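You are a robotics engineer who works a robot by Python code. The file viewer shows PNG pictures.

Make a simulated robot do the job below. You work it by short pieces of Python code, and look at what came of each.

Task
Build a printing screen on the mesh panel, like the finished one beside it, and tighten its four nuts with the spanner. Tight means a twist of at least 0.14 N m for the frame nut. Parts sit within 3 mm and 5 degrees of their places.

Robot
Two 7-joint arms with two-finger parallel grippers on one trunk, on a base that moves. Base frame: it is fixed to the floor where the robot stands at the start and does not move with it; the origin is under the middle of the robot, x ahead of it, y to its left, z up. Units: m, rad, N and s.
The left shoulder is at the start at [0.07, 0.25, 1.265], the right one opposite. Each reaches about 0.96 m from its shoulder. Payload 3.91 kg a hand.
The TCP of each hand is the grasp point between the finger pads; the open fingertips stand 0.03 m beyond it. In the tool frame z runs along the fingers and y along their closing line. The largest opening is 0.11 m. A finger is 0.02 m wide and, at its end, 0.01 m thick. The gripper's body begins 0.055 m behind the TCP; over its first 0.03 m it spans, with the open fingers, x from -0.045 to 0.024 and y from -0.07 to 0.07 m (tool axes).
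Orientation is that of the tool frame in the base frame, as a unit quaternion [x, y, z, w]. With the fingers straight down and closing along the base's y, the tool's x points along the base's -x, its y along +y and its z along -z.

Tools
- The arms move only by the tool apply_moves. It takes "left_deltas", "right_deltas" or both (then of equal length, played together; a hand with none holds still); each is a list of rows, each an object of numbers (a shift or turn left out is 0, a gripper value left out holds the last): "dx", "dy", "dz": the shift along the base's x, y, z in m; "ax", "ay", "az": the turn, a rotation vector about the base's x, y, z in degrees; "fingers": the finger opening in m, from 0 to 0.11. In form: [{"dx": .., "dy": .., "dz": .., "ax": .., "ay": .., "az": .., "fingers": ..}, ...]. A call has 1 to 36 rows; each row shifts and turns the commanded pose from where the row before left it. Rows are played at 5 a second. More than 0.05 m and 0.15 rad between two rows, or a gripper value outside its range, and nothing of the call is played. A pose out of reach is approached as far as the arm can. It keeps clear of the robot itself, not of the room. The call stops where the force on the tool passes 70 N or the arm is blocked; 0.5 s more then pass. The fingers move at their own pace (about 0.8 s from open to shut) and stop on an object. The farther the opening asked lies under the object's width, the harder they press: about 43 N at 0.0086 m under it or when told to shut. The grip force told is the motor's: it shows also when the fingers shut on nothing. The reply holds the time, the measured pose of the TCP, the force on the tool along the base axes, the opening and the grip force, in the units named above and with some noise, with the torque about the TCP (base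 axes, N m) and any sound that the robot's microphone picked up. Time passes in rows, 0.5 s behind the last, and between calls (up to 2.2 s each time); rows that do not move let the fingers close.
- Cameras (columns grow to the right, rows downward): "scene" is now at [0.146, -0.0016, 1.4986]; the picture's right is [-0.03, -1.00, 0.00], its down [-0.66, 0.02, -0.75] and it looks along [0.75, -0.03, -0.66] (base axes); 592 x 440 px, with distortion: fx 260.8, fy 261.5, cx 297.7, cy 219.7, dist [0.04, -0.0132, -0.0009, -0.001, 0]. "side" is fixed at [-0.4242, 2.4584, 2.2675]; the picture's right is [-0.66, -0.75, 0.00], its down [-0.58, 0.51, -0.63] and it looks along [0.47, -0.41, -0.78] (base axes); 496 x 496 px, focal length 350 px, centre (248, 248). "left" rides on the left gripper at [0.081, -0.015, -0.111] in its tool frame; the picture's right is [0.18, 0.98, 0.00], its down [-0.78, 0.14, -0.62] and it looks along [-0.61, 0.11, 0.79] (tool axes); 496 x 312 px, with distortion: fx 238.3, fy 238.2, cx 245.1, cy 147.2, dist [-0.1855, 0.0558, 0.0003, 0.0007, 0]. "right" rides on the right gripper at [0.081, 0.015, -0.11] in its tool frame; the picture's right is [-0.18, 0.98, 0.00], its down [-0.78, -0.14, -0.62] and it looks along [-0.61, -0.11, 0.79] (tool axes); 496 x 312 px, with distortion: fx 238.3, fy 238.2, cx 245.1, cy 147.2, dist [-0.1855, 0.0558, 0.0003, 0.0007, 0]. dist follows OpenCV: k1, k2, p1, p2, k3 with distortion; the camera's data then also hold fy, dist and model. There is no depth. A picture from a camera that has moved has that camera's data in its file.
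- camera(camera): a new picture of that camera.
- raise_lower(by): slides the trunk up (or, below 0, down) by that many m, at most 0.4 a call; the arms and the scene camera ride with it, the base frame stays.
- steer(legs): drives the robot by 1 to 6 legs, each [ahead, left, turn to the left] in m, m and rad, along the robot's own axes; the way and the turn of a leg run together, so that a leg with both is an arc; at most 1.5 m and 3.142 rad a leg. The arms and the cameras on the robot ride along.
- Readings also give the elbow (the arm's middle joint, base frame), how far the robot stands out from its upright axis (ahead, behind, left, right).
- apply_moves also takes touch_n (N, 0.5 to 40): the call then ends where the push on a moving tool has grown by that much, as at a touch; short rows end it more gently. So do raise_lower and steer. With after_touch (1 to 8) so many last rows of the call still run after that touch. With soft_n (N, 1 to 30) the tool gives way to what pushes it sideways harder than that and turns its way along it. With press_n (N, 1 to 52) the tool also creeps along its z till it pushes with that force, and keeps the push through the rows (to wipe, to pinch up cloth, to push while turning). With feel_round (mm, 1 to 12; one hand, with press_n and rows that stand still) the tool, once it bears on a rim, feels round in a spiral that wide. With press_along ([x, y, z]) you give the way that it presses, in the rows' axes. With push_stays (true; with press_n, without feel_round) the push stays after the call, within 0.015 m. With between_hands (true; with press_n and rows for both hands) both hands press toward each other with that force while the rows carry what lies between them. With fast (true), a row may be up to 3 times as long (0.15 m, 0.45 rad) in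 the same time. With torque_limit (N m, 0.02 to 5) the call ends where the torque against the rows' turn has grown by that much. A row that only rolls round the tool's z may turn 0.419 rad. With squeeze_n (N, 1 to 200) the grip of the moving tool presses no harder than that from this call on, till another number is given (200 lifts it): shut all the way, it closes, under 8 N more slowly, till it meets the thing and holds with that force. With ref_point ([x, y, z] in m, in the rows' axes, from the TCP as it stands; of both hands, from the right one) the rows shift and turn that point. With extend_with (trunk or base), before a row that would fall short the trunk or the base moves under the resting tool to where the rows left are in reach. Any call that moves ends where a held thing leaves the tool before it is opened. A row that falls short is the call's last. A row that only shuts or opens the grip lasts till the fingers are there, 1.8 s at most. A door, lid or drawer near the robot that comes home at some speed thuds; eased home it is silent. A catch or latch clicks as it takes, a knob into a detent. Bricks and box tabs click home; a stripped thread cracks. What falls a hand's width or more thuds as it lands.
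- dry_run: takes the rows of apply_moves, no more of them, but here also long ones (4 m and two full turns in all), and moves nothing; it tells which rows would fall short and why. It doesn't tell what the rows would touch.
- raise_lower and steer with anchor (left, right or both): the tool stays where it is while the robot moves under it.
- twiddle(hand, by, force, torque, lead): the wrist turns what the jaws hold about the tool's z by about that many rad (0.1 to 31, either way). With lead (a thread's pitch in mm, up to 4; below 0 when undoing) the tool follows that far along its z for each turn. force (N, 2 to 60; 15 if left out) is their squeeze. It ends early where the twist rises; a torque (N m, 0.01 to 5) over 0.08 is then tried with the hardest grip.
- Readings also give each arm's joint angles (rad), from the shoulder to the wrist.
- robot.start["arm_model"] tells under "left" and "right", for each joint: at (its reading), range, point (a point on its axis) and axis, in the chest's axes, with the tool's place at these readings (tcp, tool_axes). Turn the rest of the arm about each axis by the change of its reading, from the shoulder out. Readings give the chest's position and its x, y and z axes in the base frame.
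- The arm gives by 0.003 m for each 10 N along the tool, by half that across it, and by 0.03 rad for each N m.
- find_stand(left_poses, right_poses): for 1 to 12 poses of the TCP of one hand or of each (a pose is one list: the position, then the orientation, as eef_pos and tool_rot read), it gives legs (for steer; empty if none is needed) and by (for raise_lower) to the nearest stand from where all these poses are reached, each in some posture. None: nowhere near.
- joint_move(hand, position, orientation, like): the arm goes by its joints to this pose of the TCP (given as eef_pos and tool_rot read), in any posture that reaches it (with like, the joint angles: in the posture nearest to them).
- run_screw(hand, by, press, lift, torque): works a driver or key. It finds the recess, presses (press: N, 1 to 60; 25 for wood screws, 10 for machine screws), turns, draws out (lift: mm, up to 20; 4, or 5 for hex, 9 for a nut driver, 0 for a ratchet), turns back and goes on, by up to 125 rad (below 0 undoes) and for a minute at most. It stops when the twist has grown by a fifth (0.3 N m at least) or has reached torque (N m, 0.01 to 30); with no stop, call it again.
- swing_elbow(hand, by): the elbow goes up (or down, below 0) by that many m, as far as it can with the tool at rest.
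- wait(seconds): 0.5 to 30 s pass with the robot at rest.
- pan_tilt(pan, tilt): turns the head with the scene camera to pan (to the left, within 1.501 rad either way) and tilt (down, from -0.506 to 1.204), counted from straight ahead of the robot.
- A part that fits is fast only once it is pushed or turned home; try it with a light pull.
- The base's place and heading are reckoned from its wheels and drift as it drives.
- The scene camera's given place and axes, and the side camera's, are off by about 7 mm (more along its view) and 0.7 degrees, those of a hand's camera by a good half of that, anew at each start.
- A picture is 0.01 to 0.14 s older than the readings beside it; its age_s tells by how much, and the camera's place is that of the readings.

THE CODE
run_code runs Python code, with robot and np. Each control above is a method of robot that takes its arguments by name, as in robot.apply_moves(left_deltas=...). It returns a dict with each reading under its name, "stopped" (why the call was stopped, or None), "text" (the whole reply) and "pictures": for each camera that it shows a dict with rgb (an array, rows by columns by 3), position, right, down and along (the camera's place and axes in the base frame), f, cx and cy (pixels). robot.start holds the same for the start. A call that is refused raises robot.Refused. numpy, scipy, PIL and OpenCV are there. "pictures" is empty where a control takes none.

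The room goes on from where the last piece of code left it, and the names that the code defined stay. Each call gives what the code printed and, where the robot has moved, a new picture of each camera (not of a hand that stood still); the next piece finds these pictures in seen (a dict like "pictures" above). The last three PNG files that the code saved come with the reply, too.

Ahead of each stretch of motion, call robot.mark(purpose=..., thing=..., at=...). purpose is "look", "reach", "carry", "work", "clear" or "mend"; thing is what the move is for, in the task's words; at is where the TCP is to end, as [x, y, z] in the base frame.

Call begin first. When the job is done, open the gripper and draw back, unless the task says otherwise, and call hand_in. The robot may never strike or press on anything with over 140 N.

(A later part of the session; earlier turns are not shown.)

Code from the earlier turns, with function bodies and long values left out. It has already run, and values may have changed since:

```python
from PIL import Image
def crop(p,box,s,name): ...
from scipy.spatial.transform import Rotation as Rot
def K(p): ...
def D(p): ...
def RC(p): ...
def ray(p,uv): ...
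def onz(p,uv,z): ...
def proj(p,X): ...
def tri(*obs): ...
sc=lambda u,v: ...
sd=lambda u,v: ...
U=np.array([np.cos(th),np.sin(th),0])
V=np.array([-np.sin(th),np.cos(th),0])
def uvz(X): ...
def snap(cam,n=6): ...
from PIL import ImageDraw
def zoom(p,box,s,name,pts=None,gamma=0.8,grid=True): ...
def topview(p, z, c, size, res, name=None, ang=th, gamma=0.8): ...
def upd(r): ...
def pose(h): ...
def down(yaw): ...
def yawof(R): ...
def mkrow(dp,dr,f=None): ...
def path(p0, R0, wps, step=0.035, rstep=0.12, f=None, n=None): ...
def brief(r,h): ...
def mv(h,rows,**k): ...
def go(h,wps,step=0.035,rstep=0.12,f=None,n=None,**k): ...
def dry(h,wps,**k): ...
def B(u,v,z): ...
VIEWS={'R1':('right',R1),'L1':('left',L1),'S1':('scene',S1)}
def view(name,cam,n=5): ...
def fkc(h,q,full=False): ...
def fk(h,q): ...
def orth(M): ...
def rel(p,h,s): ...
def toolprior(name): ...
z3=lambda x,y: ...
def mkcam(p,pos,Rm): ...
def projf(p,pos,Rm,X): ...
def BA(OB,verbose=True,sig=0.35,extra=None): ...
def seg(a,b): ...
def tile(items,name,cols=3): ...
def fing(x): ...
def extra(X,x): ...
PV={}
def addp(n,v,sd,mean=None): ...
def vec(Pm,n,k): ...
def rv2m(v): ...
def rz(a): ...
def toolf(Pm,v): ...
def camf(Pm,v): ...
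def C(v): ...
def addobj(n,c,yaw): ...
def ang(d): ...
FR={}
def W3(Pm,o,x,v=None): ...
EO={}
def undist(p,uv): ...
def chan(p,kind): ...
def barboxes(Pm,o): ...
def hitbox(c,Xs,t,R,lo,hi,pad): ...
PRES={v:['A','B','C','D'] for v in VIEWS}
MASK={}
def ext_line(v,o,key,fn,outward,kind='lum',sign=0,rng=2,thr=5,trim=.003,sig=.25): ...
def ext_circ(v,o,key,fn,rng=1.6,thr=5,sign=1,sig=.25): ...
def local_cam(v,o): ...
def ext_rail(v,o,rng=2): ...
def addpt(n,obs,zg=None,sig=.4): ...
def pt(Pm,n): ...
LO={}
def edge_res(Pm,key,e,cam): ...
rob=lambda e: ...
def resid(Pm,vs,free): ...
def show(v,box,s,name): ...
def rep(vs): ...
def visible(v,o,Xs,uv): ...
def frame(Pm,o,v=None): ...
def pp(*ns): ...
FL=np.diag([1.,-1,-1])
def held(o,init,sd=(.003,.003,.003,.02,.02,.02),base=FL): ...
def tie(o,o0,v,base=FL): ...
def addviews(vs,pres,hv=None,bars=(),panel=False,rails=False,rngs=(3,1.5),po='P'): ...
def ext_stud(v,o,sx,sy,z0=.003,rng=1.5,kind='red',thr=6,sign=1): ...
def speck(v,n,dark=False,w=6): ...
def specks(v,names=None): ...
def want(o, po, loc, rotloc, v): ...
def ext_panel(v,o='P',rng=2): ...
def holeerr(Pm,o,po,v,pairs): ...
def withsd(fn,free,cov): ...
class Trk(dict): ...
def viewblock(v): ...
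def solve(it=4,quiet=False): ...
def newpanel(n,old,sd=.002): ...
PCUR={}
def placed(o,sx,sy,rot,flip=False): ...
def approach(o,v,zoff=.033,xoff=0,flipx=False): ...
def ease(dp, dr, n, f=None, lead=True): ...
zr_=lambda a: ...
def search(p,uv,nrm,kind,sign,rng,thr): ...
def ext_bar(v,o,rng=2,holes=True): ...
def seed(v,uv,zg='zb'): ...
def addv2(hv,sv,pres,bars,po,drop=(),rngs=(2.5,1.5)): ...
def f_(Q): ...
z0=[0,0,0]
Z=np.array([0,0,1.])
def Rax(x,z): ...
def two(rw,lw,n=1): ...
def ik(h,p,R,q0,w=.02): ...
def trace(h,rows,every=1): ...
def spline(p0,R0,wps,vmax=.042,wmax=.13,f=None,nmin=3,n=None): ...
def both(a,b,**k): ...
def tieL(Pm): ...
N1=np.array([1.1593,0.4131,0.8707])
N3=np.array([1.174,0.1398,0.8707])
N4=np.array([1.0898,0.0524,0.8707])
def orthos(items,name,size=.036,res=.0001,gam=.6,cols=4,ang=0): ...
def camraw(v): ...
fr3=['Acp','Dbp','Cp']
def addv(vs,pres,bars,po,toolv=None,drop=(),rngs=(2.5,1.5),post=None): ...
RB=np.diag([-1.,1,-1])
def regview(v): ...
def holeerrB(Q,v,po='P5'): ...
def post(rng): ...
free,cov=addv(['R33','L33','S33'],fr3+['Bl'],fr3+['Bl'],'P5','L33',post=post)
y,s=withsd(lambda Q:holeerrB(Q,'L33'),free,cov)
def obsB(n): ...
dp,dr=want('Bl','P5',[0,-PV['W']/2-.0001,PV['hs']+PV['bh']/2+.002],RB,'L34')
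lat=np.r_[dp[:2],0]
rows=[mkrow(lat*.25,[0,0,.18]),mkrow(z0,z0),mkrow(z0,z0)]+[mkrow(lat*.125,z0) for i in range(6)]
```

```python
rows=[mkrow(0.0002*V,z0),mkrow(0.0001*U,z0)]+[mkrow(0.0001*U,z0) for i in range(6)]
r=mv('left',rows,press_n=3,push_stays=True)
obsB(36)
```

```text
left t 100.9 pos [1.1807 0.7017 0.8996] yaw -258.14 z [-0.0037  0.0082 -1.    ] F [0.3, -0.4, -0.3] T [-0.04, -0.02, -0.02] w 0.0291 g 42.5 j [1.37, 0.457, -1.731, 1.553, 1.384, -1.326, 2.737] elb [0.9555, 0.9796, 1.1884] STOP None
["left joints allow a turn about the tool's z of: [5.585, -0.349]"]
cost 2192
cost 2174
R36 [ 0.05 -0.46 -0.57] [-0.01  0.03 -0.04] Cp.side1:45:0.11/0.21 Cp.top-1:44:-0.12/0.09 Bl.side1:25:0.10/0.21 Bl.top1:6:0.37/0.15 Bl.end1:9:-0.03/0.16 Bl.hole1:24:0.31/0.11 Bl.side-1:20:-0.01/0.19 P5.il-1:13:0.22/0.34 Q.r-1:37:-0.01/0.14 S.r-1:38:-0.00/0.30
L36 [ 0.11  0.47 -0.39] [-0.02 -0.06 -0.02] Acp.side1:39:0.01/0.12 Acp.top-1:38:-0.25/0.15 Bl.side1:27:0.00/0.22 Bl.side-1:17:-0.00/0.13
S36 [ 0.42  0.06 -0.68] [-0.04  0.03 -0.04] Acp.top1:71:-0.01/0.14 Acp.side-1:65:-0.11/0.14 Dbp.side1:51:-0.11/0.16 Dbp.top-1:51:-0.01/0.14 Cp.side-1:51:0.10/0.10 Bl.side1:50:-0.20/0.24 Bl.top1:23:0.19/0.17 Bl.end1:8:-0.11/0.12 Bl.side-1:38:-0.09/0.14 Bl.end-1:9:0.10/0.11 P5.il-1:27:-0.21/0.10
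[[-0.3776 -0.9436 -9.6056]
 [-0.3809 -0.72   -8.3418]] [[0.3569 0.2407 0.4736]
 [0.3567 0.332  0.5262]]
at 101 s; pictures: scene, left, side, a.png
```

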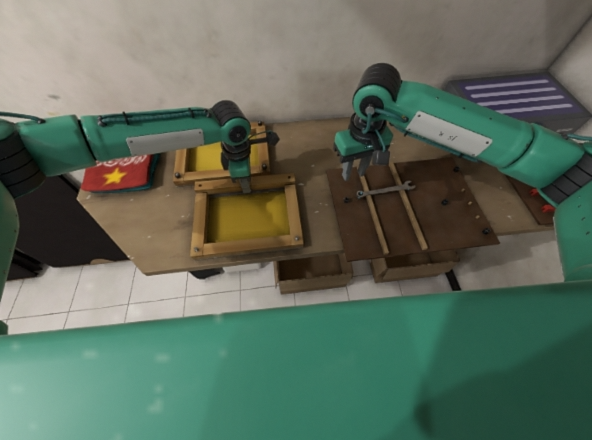

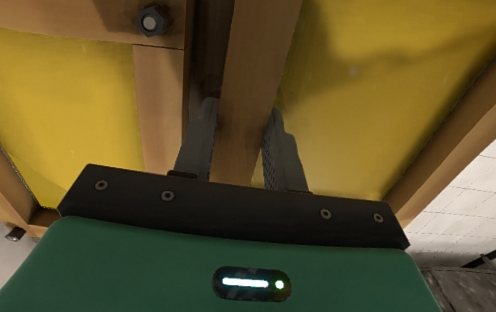

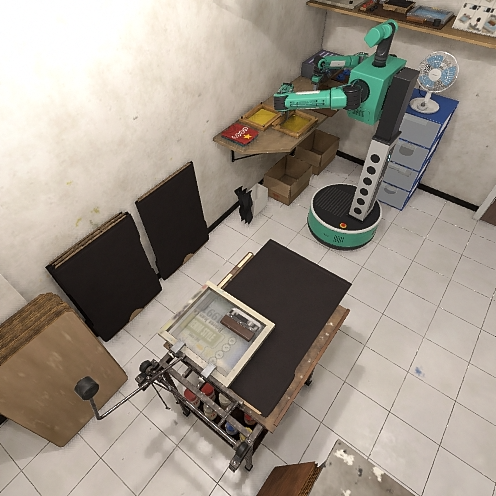

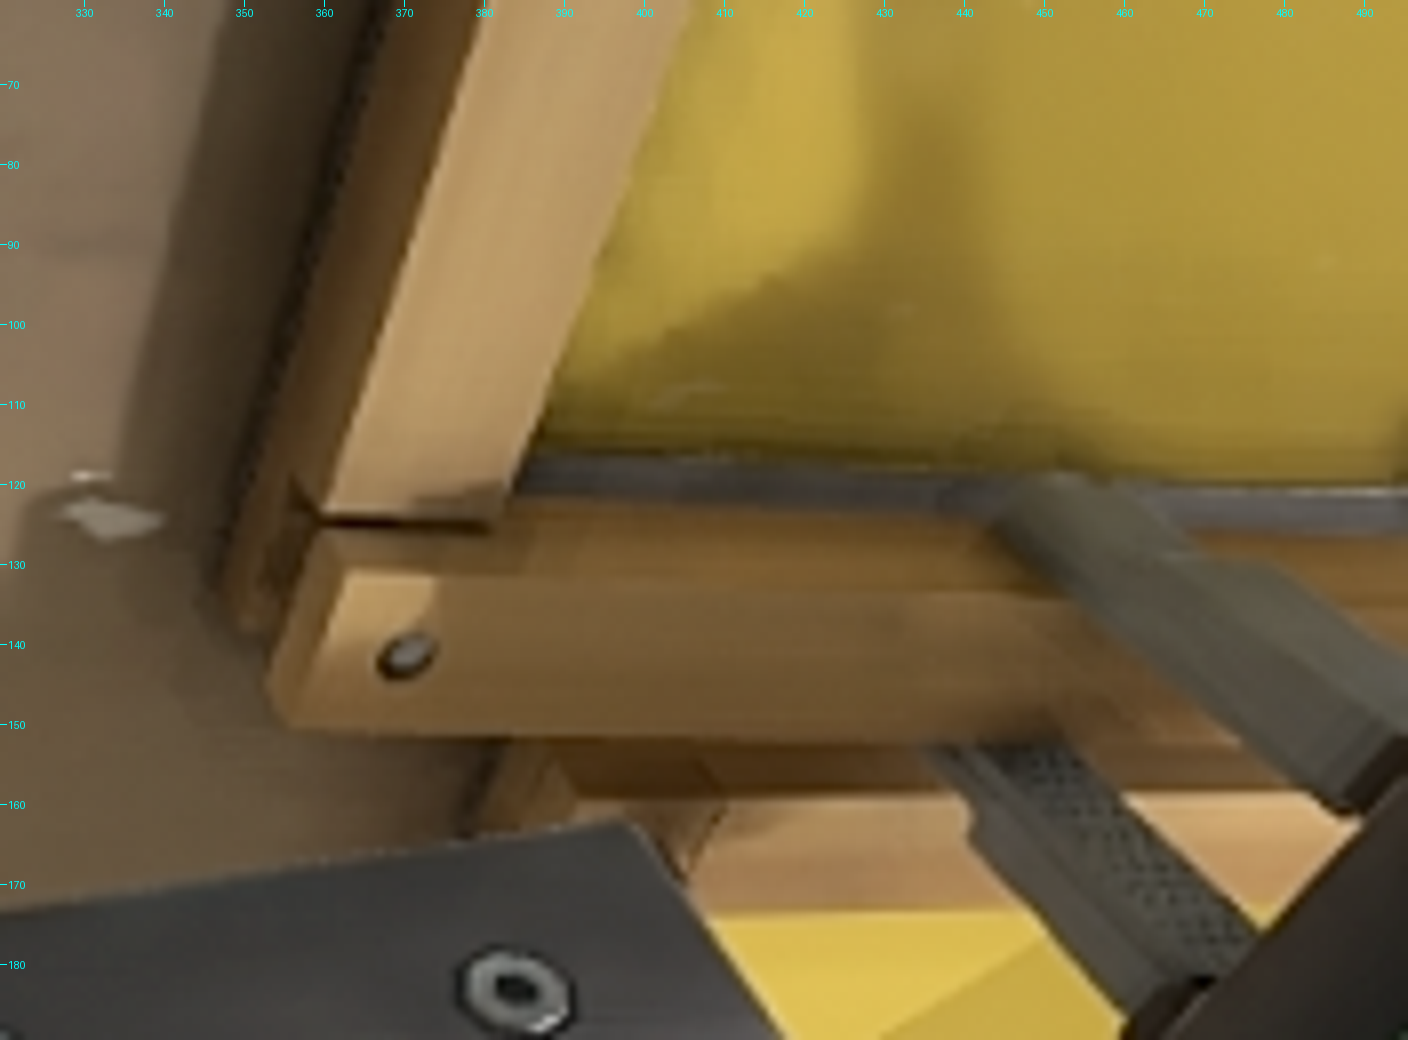

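```python
rows=[mkrow(0.00015*V,z0),mkrow(0.00015*V,z0)]+[mkrow(z0,z0) for i in range(11)]
r=mv('left',rows,press_n=4,push_stays=True)
R37=view('R37','right');S37=view('S37','scene')
zoom(R37,(320,60,496,190),8,'a.png');zoom(S37,(170,160,330,270),8,'b.png')
```

```text
left t 103.7 pos [1.1824 0.7013 0.8857] yaw -258.23 z [-0.0016  0.0013 -1.    ] F [-1.2, -0.5, 4.6] T [-0.09, 0.02, -0.05] w 0.0291 g 42.1 j [1.347, 0.454, -1.735, 1.536, 1.37, -1.307, 2.728] elb [0.9545, 0.9815, 1.1776] STOP None
["left joints allow a turn about the tool's z of: [5.585, -0.349]"]
at 104 s; pictures: scene, left, side, a.png, b.png
```

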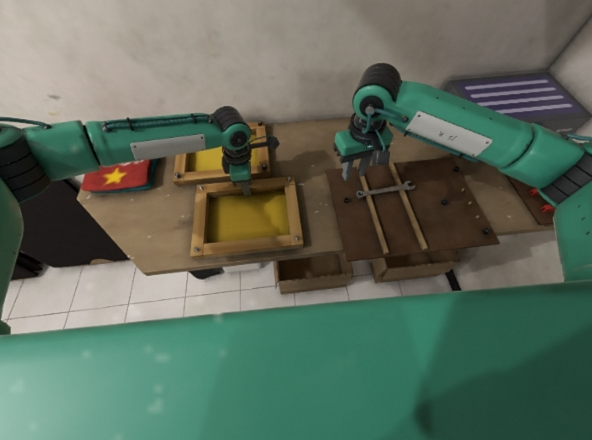

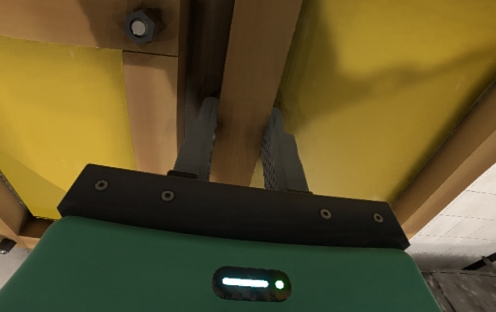

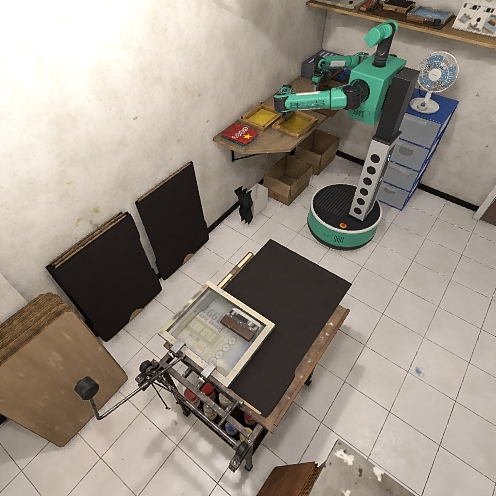

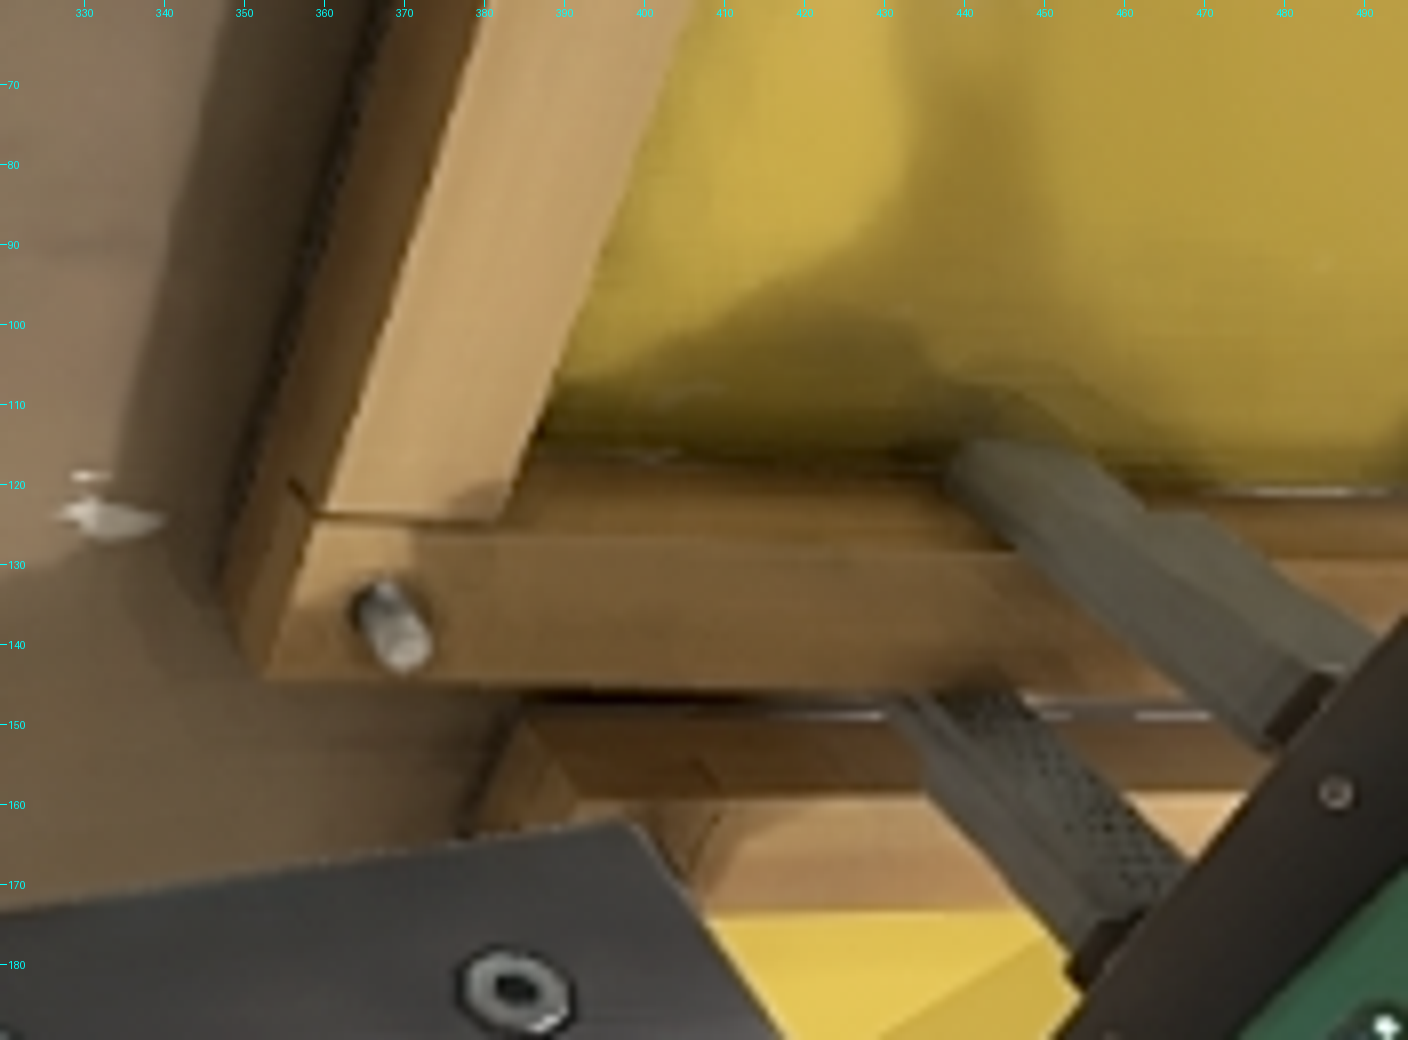

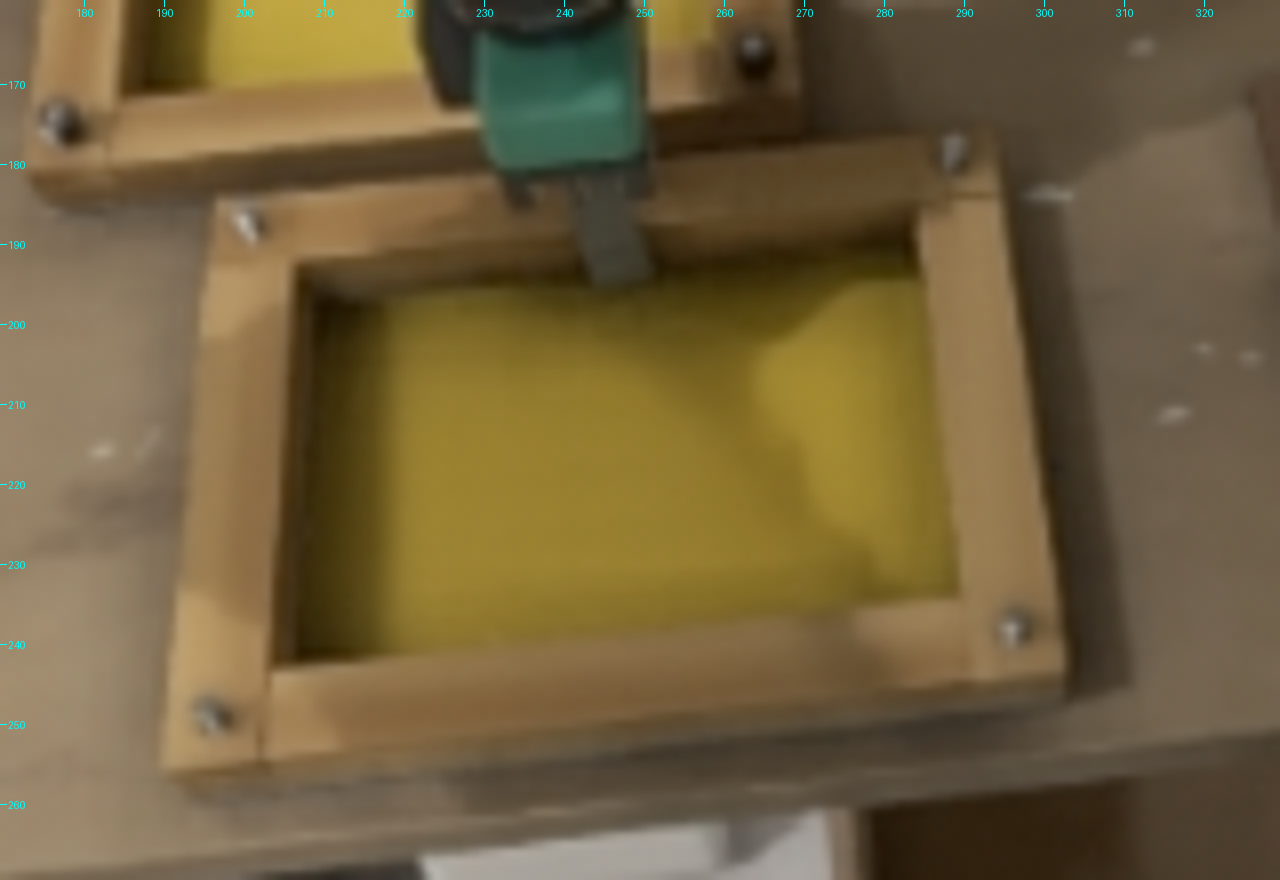

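```python
addp('nh',.012,.001);addp('rb',.004,.0005);addp('af',.013,.0003)
def addnut(o,c,a):
    addp(o+'x',c[0],.005);addp(o+'y',c[1],.005);addp(o+'a',np.radians(a),.2)
    FR[o]=lambda Pm,v:(np.array([Pm[o+'x'],Pm[o+'y'],Pm['zr']+Pm['Cz']+Pm['nh']]),rz(Pm[o+'a']))
def ext_nut(v,o,rng=1.5,bore=True,sign=1):
    # frame: origin at the top centre, vertices along local x
    p=VIEWS[v][1];c,Rm=camf(PV,v);cl=local_cam(v,o)
    if bore: ext_circ(v,o,'bore',lambda Q:(np.zeros(3),Q['rb']),rng=min(rng,1.5),thr=4,sign=sign,sig=.35)
    for k in range(6):
        a=np.radians(60*k+30);n=np.array([np.cos(a),np.sin(a),0]);t=np.array([-n[1],n[0],0])
        ext_line(v,o,f'f{k}',lambda Q,n=n,t=t:[n*Q['af']/2-t*.00375,n*Q['af']/2+t*.00375],n,'rgb',0,rng,3,trim=.0013,sig=.5)
def overlay(items,name,size=.036,res=.0001,gam=.6,cols=4,af=.013):
    ims=[]
    for v,o in items:
        t,R=frame(PV,o,v);im,f=topview(C(v),t[2],t,(size,size),res,ang=0);im=Image.fromarray((255*(im/255.)**gam).astype(np.uint8));d=ImageDraw.Draw(im);d.text((3,3),v+' '+o,fill='cyan');m=im.width/2
        for k in range(6):
            q=R@np.array([np.cos(k*np.pi/3),np.sin(k*np.pi/3),0])*af/np.sqrt(3)/res;d.ellipse([m-q[1]-1.5,m-q[0]-1.5,m-q[1]+1.5,m-q[0]+1.5],fill='red')
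        d.line([m-4,m,m+4,m],fill='red');d.line([m,m-4,m,m+4],fill='red');ims.append(im)
    w=ims[0].width;o=Image.new('RGB',(w*cols,w*((len(ims)+cols-1)//cols)))
    for k,i in enumerate(ims): o.paste(i,(k%cols*w,k//cols*w))
    o.save(name)
addnut('N1',N1+[.0003,-.0005,0],23);addnut('N3',N3,20);addnut('N4',N4,20)
for rng in (1.5,1.2):
    for v in ('R9','R22','R23','R31','R32','R34'): ext_nut(v,'N1',rng)
    ext_nut('R19','N3',rng);ext_nut('R19','N4',rng)
    solve()
pp('N1x','N1y','N1a','N3x','N3y','N3a','N4x','N4y','N4a','nh','rb','af')
overlay([('R9','N1'),('R22','N1'),('R23','N1'),('R31','N1'),('R32','N1'),('R19','N1'),('R19','N3'),('R19','N4')],'a.png')
ring=tri((C('R31'),z3(622,226)),(C('R9'),(100+853/5-.5,560/5-.5)),(C('R19'),z3(65,351)));print(ring)
RG=ring[0]
orthos([(v,RG) for v in ('R9','R22','R23','R24','R31','R32','R19','R34')],'b.png',gam=.8)
```

```text
cost 2323
cost 2290
{'N1x': (1159.43, 0.16), 'N1y': (412.89, 0.15), 'N1a': (19.965, 2.149), 'N3x': (1174.01, 0.3), 'N3y': (140.03, 0.28), 'N3a': (22.561, 4.804), 'N4x': (1090.2, 1.18), 'N4y': (52.31, 4.89), 'N4a': (17.776, 8.599), 'nh': (12.02, 0.22), 'rb': (4.19, 0.06), 'af': (12.86, 0.13)}
(array([1.176 , 0.376 , 0.8775]), [0.0005, 0.0001, 0.0004])
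at 104 s; pictures: a.png, b.png
```

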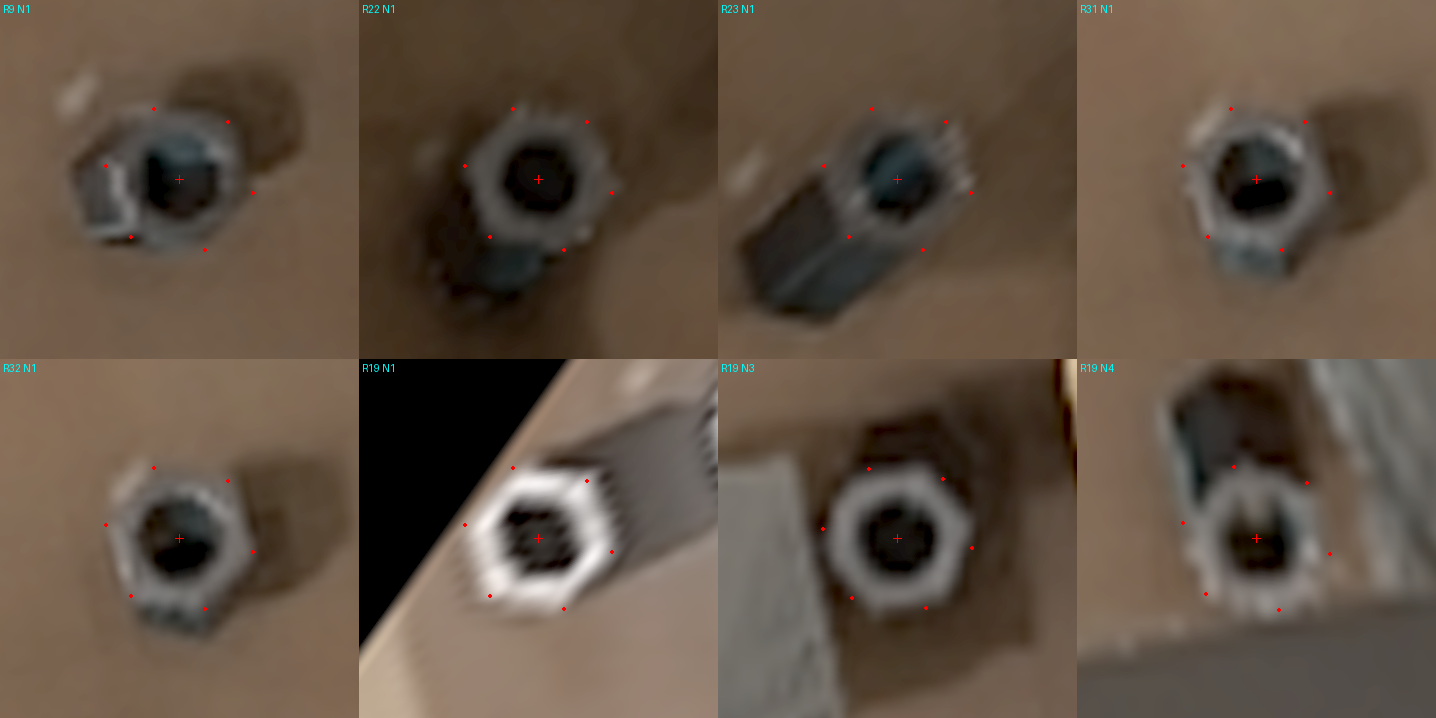

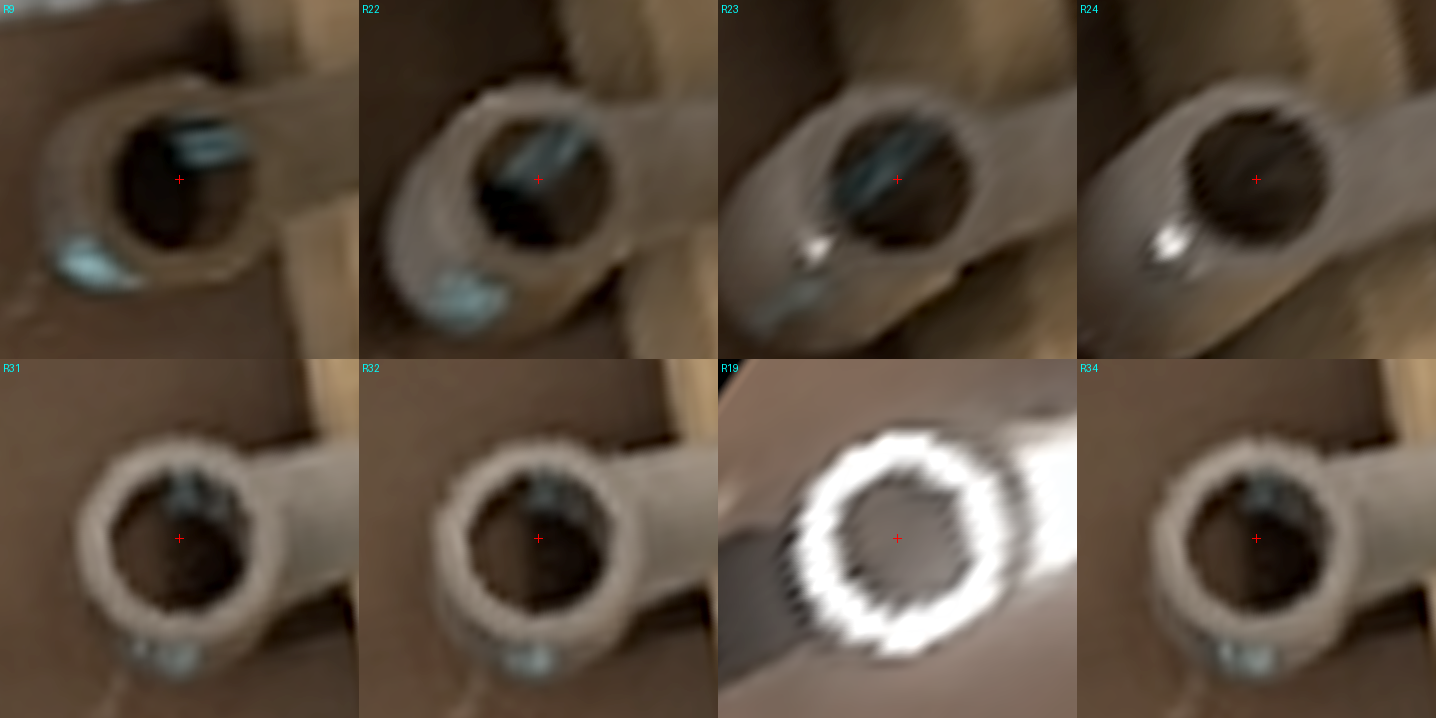

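```python
l0,Q0=pose('left');p0,R0=pose('right')
s45=np.sqrt(.5);RHOLD=Rax(-s45*V+s45*Z,-s45*V-s45*Z);PARK=B(1.20,0.80,0.99)
rvl=(RHOLD*Q0.inv()).as_rotvec()
b=[{'fingers':0.038}]+spline(l0,Q0,[(l0+[0,0,.045],rvl*0),(l0+.05*V-.01*U+[0,0,.085],rvl*.1),(PARK,rvl)])
for w in b[6:]: w['fingers']=0.0
robot.mark(purpose="clear",thing="far long frame bar",at=list(PARK))
print(len(b),robot.dry_run(left_deltas=b)['text'])
r=mv('left',b)
R38=view('R38','right');S38=view('S38','scene')
newpanel('P6','P5',.002);placed('Adp',0,1,0);placed('Dcp',1,0,-90);placed('Cbp',-1,0,-90);placed('Bp',0,-1,180,flip=True)
fr4=['Adp','Dcp','Cbp','Bp'];MASK['S38']=[[(330,60),(592,60),(592,200),(330,185)],[(0,0),(175,0),(175,260),(0,260)]]
def post(rng):
    for o in 'QS': ext_rail('R38',o,rng)
    ext_nut('R38','N1',1.5)
LO[('R38','P6','st_fr')]=(LO[('R2','P','st_fr')][0],(320+408/8-.5,60+648/8-.5),.5)
free,cov=addv(['R38','S38'],fr4,fr4,'P6',post=post);pp('P6x','P6y','P6a','N1x','N1y','N1a')
t,R=toolf(PV,'R38');tn,Rn=frame(PV,'N1');tw=tn+[0,0,0.022]
dp=tw-t;dr=Rot.from_matrix(down(np.degrees(PV['N1a'])).as_matrix()@R.T).as_rotvec();print(dp,np.degrees(dr))
robot.mark(purpose="reach",thing="frame nut",at=list(tw))
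r=mv('right',ease(dp,dr,6,0.025))
R39=view('R39','right');zoom(R39,(160,50,330,170),8,'a.png');zoom(S38,(170,160,330,270),8,'b.png')
```

```text
12 every row is in reach
left t 107.4 pos [1.0235 1.0176 0.9856] yaw -259.17 z [ 0.1334 -0.6891 -0.7123] F [-1.5, 0.0, 0.3] T [-0.01, 0.02, -0.02] w 0.0 g 33.0 j [1.103, 1.4, -1.4, 1.663, 2.283, -1.169, 1.566] elb [0.6403, 1.1646, 1.229] STOP None
["left joints allow a turn about the tool's z of: [4.538, -1.396]"]
cost 2384
cost 2351
R38 [-0.16 -0.22  0.09] [-0.03 -0.05  0.01] Cbp.side1:45:0.01/0.19 Cbp.top-1:44:-0.12/0.10 Bp.top1:56:0.01/0.24 Bp.side-1:61:0.10/0.45 Q.r-1:37:-0.01/0.14 S.r-1:38:-0.02/0.29 N1.bore:24:-0.01/0.19 N1.f4:4:0.00/0.58
S38 [-0.04  0.27 -0.02] [-0.01  0.03  0.04] Adp.top1:71:-0.00/0.13 Adp.side-1:71:-0.09/0.12 Dcp.side1:51:-0.09/0.14 Dcp.top-1:51:-0.00/0.12 Cbp.side-1:51:0.09/0.10 Bp.top1:71:0.10/0.13 Bp.end1:8:-0.09/0.07 Bp.side-1:71:-0.19/0.15 Bp.end-1:8:0.05/0.05
{'P6x': (1087.9, 0.38), 'P6y': (684.0, 0.36), 'P6a': (101.665, 0.124), 'N1x': (1159.42, 0.15), 'N1y': (412.9, 0.14), 'N1a': (20.652, 2.098)}
[-0.0005 -0.0027 -0.1089] [ 0.0528 -0.1931 -2.448 ]
right t 109.6 pos [1.1594 0.4145 0.8919] yaw 20.85 z [ 0.0007 -0.0039 -1.    ] F [-1.1, -0.8, 0.1] T [0.04, 0.01, -0.01] w 0.0249 g 0.0 j [0.976, 0.724, -1.286, 1.85, -2.03, 1.567, -2.269] elb [1.0178, 0.0664, 1.0954] STOP None
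["right joints allow a turn about the tool's z of: [5.585, -0.698]"]
at 110 s; pictures: scene, right, left, side, a.png, b.png
```

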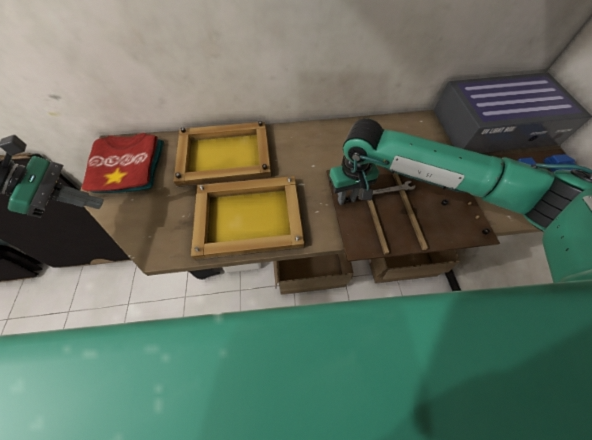

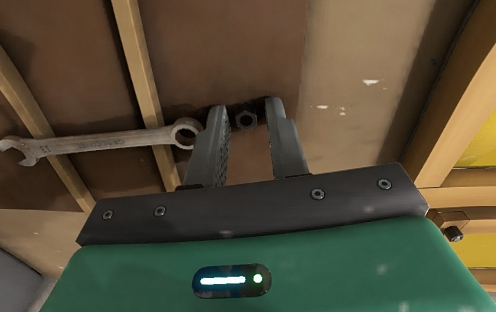

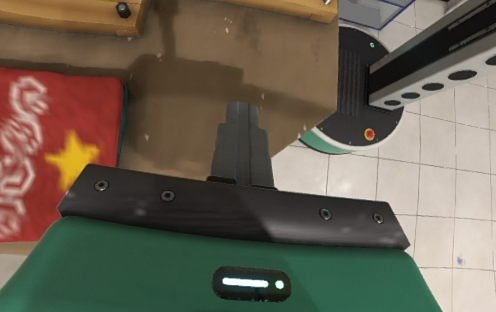

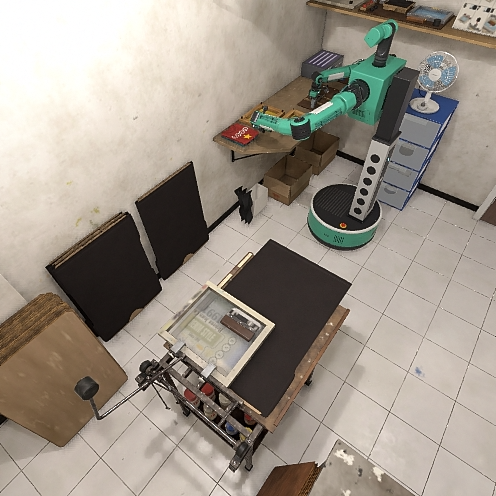

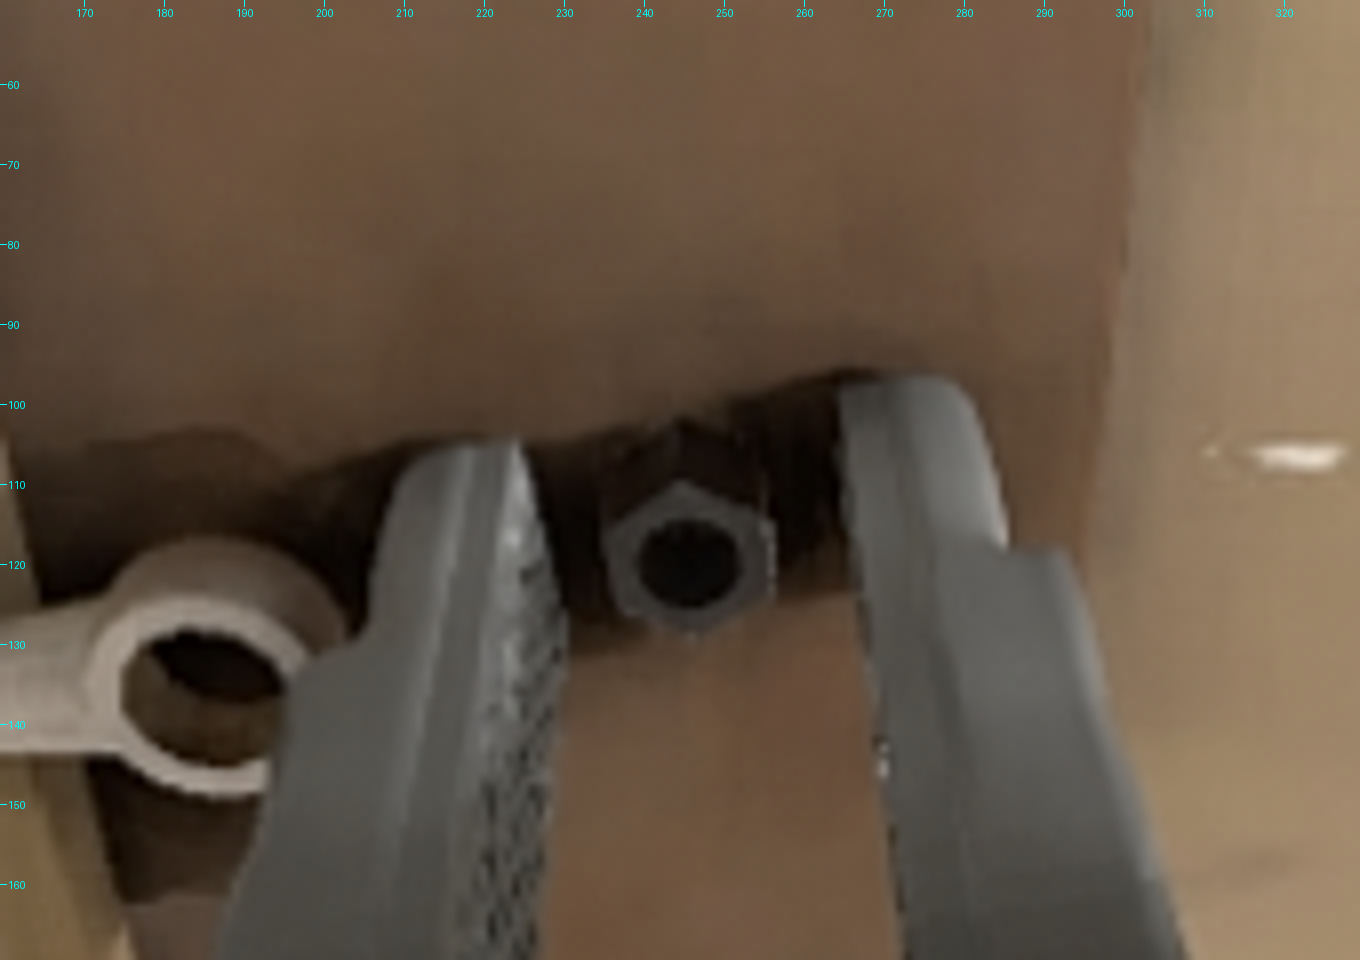

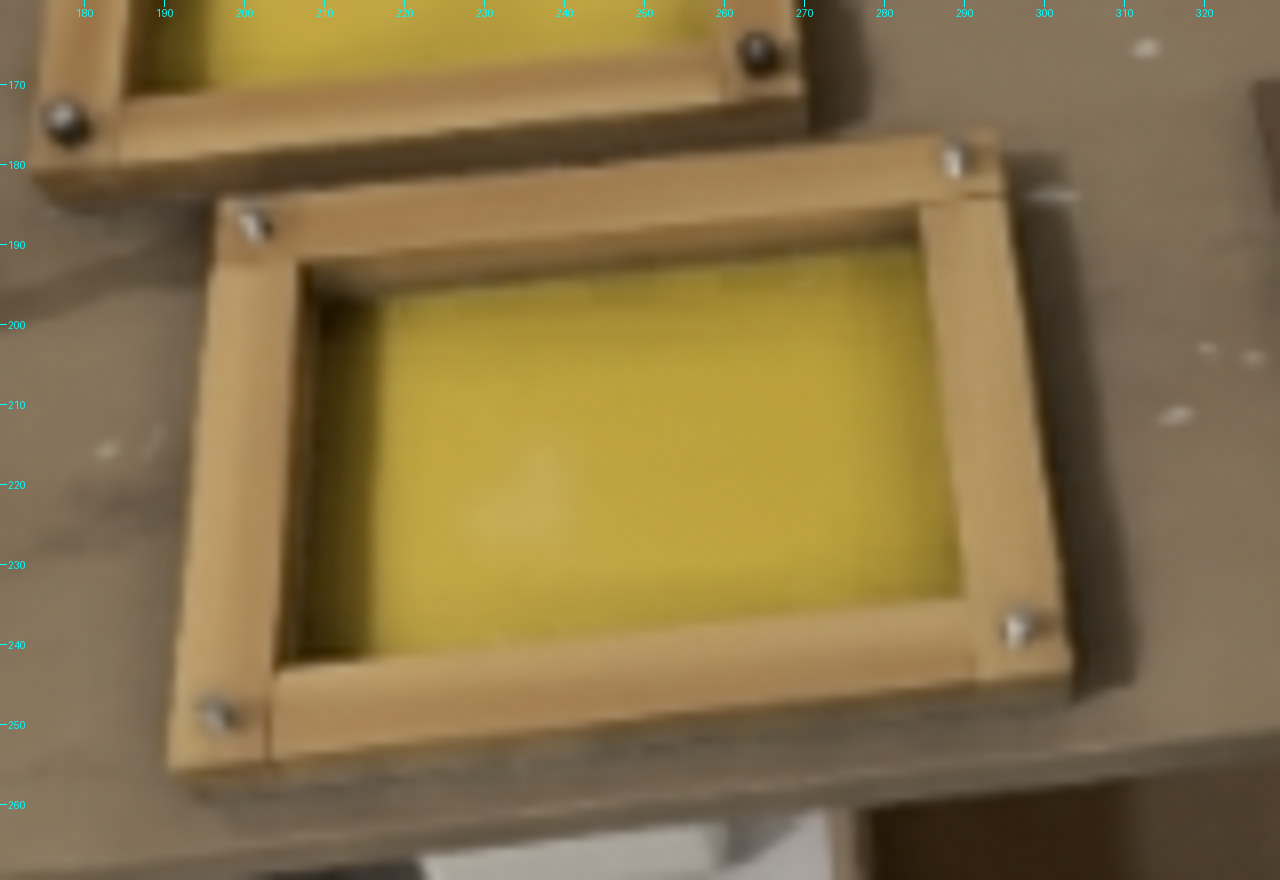

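```python
def nutintool(v,o,pres=(),bars=(),po=None,rails=True):
    PCUR[v]=po;PRES[v]=list(pres)
    if f'v{v}_0' not in PV: regview(v)
    for rng in (3,1.5):
        if rails:
            for q in 'QS': ext_rail(v,q,rng)
        for b in bars: ext_bar(v,b,rng)
        ext_nut(v,o,rng);specks(v)
        solve(quiet=True)
    rep([v]);t,R=toolf(PV,v);tn,Rn=frame(PV,o);d=(tn-t)@R;e=np.degrees(Rot.from_matrix(R.T@Rn@FL@rz(np.pi)).as_rotvec());print('nut top in tool',d*1e3,e);return d
d=nutintool('R39','N1',fr4,fr4,'P6');overlay([('R39','N1')],'a.png',cols=1,res=.00005)
```

```text
R39 [ 0.18 -0.51 -0.22] [-0.05 -0.02  0.03] Q.r-1:42:-0.00/0.17 S.r-1:23:-0.01/0.07 Cbp.side1:24:0.12/0.15 Cbp.top-1:29:-0.25/0.08 Bp.top1:17:-0.12/0.16 Bp.side-1:21:-0.00/0.12 N1.bore:24:0.01/0.21 N1.f0:4:-0.48/0.09 N1.f1:4:0.78/0.24 N1.f2:4:0.02/0.18 N1.f3:4:0.08/0.07 N1.f4:4:0.39/0.07 N1.f5:3:-0.32/0.21
nut top in tool [ 0.5068 -0.3372 21.7979] [-0.2612 -0.012   1.1475]
at 110 s; pictures: a.png
```

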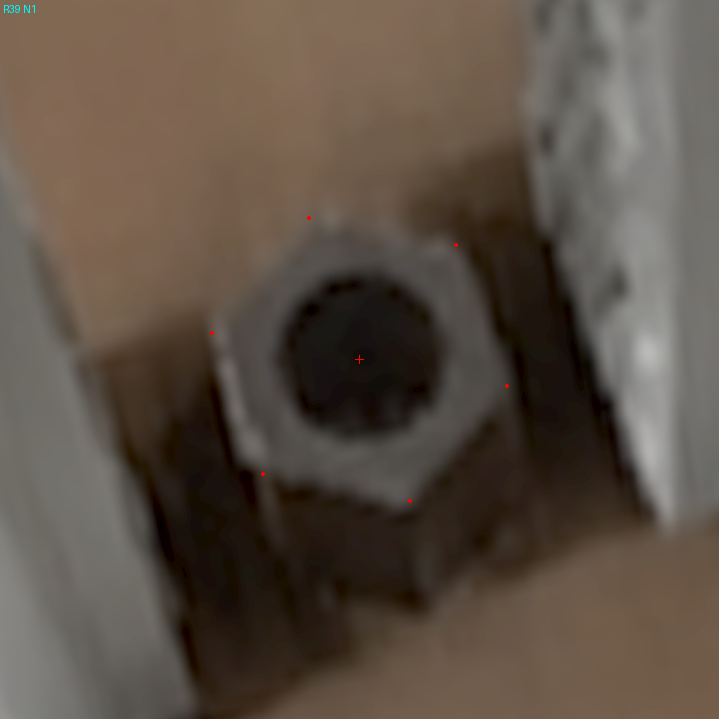

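```python
def ext_circ(v,o,key,fn,rng=1.6,thr=5,sign=1,sig=.25,kind='lum',keep=None):
    p=VIEWS[v][1];c,Rm=camf(PV,v);cc,r=fn(PV);a=np.linspace(0,2*np.pi,24,endpoint=False);e=np.c_[np.cos(a),np.sin(a),0*a]
    Xs=W3(PV,o,cc+r*e,v);k=(Xs-c)@Rm;EO.pop((v,o,key),None)
    if (k[:,2]<.02).any() or (np.hypot(k[:,0],k[:,1])>1.5*k[:,2]).any(): return
    uv=projf(p,c,Rm,Xs);tg=np.roll(uv,-1,0)-np.roll(uv,1,0);n=np.c_[-tg[:,1],tg[:,0]];n/=np.linalg.norm(n,axis=1)[:,None];n*=np.sign(((uv-uv.mean(0))*n).sum(1))[:,None]
    q,ok=search(p,uv,n,kind,sign,rng,thr);ok&=visible(v,o,Xs,uv)
    if keep is not None: ok&=keep(e)
    if ok.sum()>=8: EO[(v,o,key)]=dict(t='c',fn=fn,uv=q[ok],n=undist(p,q[ok]),sig=sig)
def ext_studtop(v,po,sx,sy,rng=1.5):
    cl=local_cam(v,po);c0=np.array([sx*PV['L']/2,sy*PV['W']/2,0]);d=(c0-cl)[:2];d/=np.linalg.norm(d);n=np.array([-d[1],d[0],0])
    ext_circ(v,po,f'top{sx}{sy}',lambda Q:(np.array([sx*Q['L']/2,sy*Q['W']/2,Q['hs']]),Q['rs']),rng,5,1,.35,'red',lambda e:e[:,:2]@d>-.1)
    for s in (1,-1):
        ext_line(v,po,f'st{sx}{sy}{s}',lambda Q,s=s,n=n:[np.array([sx*Q['L']/2,sy*Q['W']/2,z])+s*Q['rs']*n for z in (.027,.035)],s*n,'red',1,rng,5,trim=.0005,sig=.35)
def studpos(po,sx,sy): return W3(PV,po,[sx*PV['L']/2,sy*PV['W']/2,PV['hs']])
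def holdnut(o,d):
    held(o,[d[0],0,d[2],0,0,0],sd=(.0005,.0003,.0003,.005,.005,.03),base=FL)
r=mv('right',[{'fingers':0.0}]);holdnut('N1h',d)
p0,R0=pose('right');sp=studpos('P6',-1,-1);hov=sp+[0,0,.0338+.022]
robot.mark(purpose="carry",thing="frame nut",at=list(sp+[0,0,.0338]))
r=mv('right',spline(p0,R0,[(p0+[0,0,.035],zr_(0)),((p0+hov)/2*[1,1,0]+[0,0,.95],zr_(0)),(hov,zr_(0))]))
R40=view('R40','right');zoom(R40,(160,50,330,170),8,'a.png')
```

```text
right t 110.2 pos [1.1591 0.4143 0.8917] yaw 20.51 z [ 0.002   0.0004 -1.    ] F [-0.5, 0.1, 0.8] T [0.01, 0.02, 0.01] w 0.0121 g 43.1 j [0.972, 0.726, -1.285, 1.85, -2.028, 1.564, -2.264] elb [1.016, 0.066, 1.0958] STOP None
["right joints allow a turn about the tool's z of: [5.585, -0.698]"]
right t 112.1 pos [1.2073 0.5791 0.9429] yaw 20.51 z [ 0.002   0.0004 -1.    ] F [-0.3, 0.7, 0.8] T [-0.01, -0.01, 0.02] w 0.012 g 43.2 j [1.136, 0.319, -1.29, 1.511, -1.995, 1.669, -2.213] elb [1.0837, 0.2276, 1.1081] STOP None
["right joints allow a turn about the tool's z of: [5.411, -0.873]"]
at 112 s; pictures: scene, right, side, a.png
```

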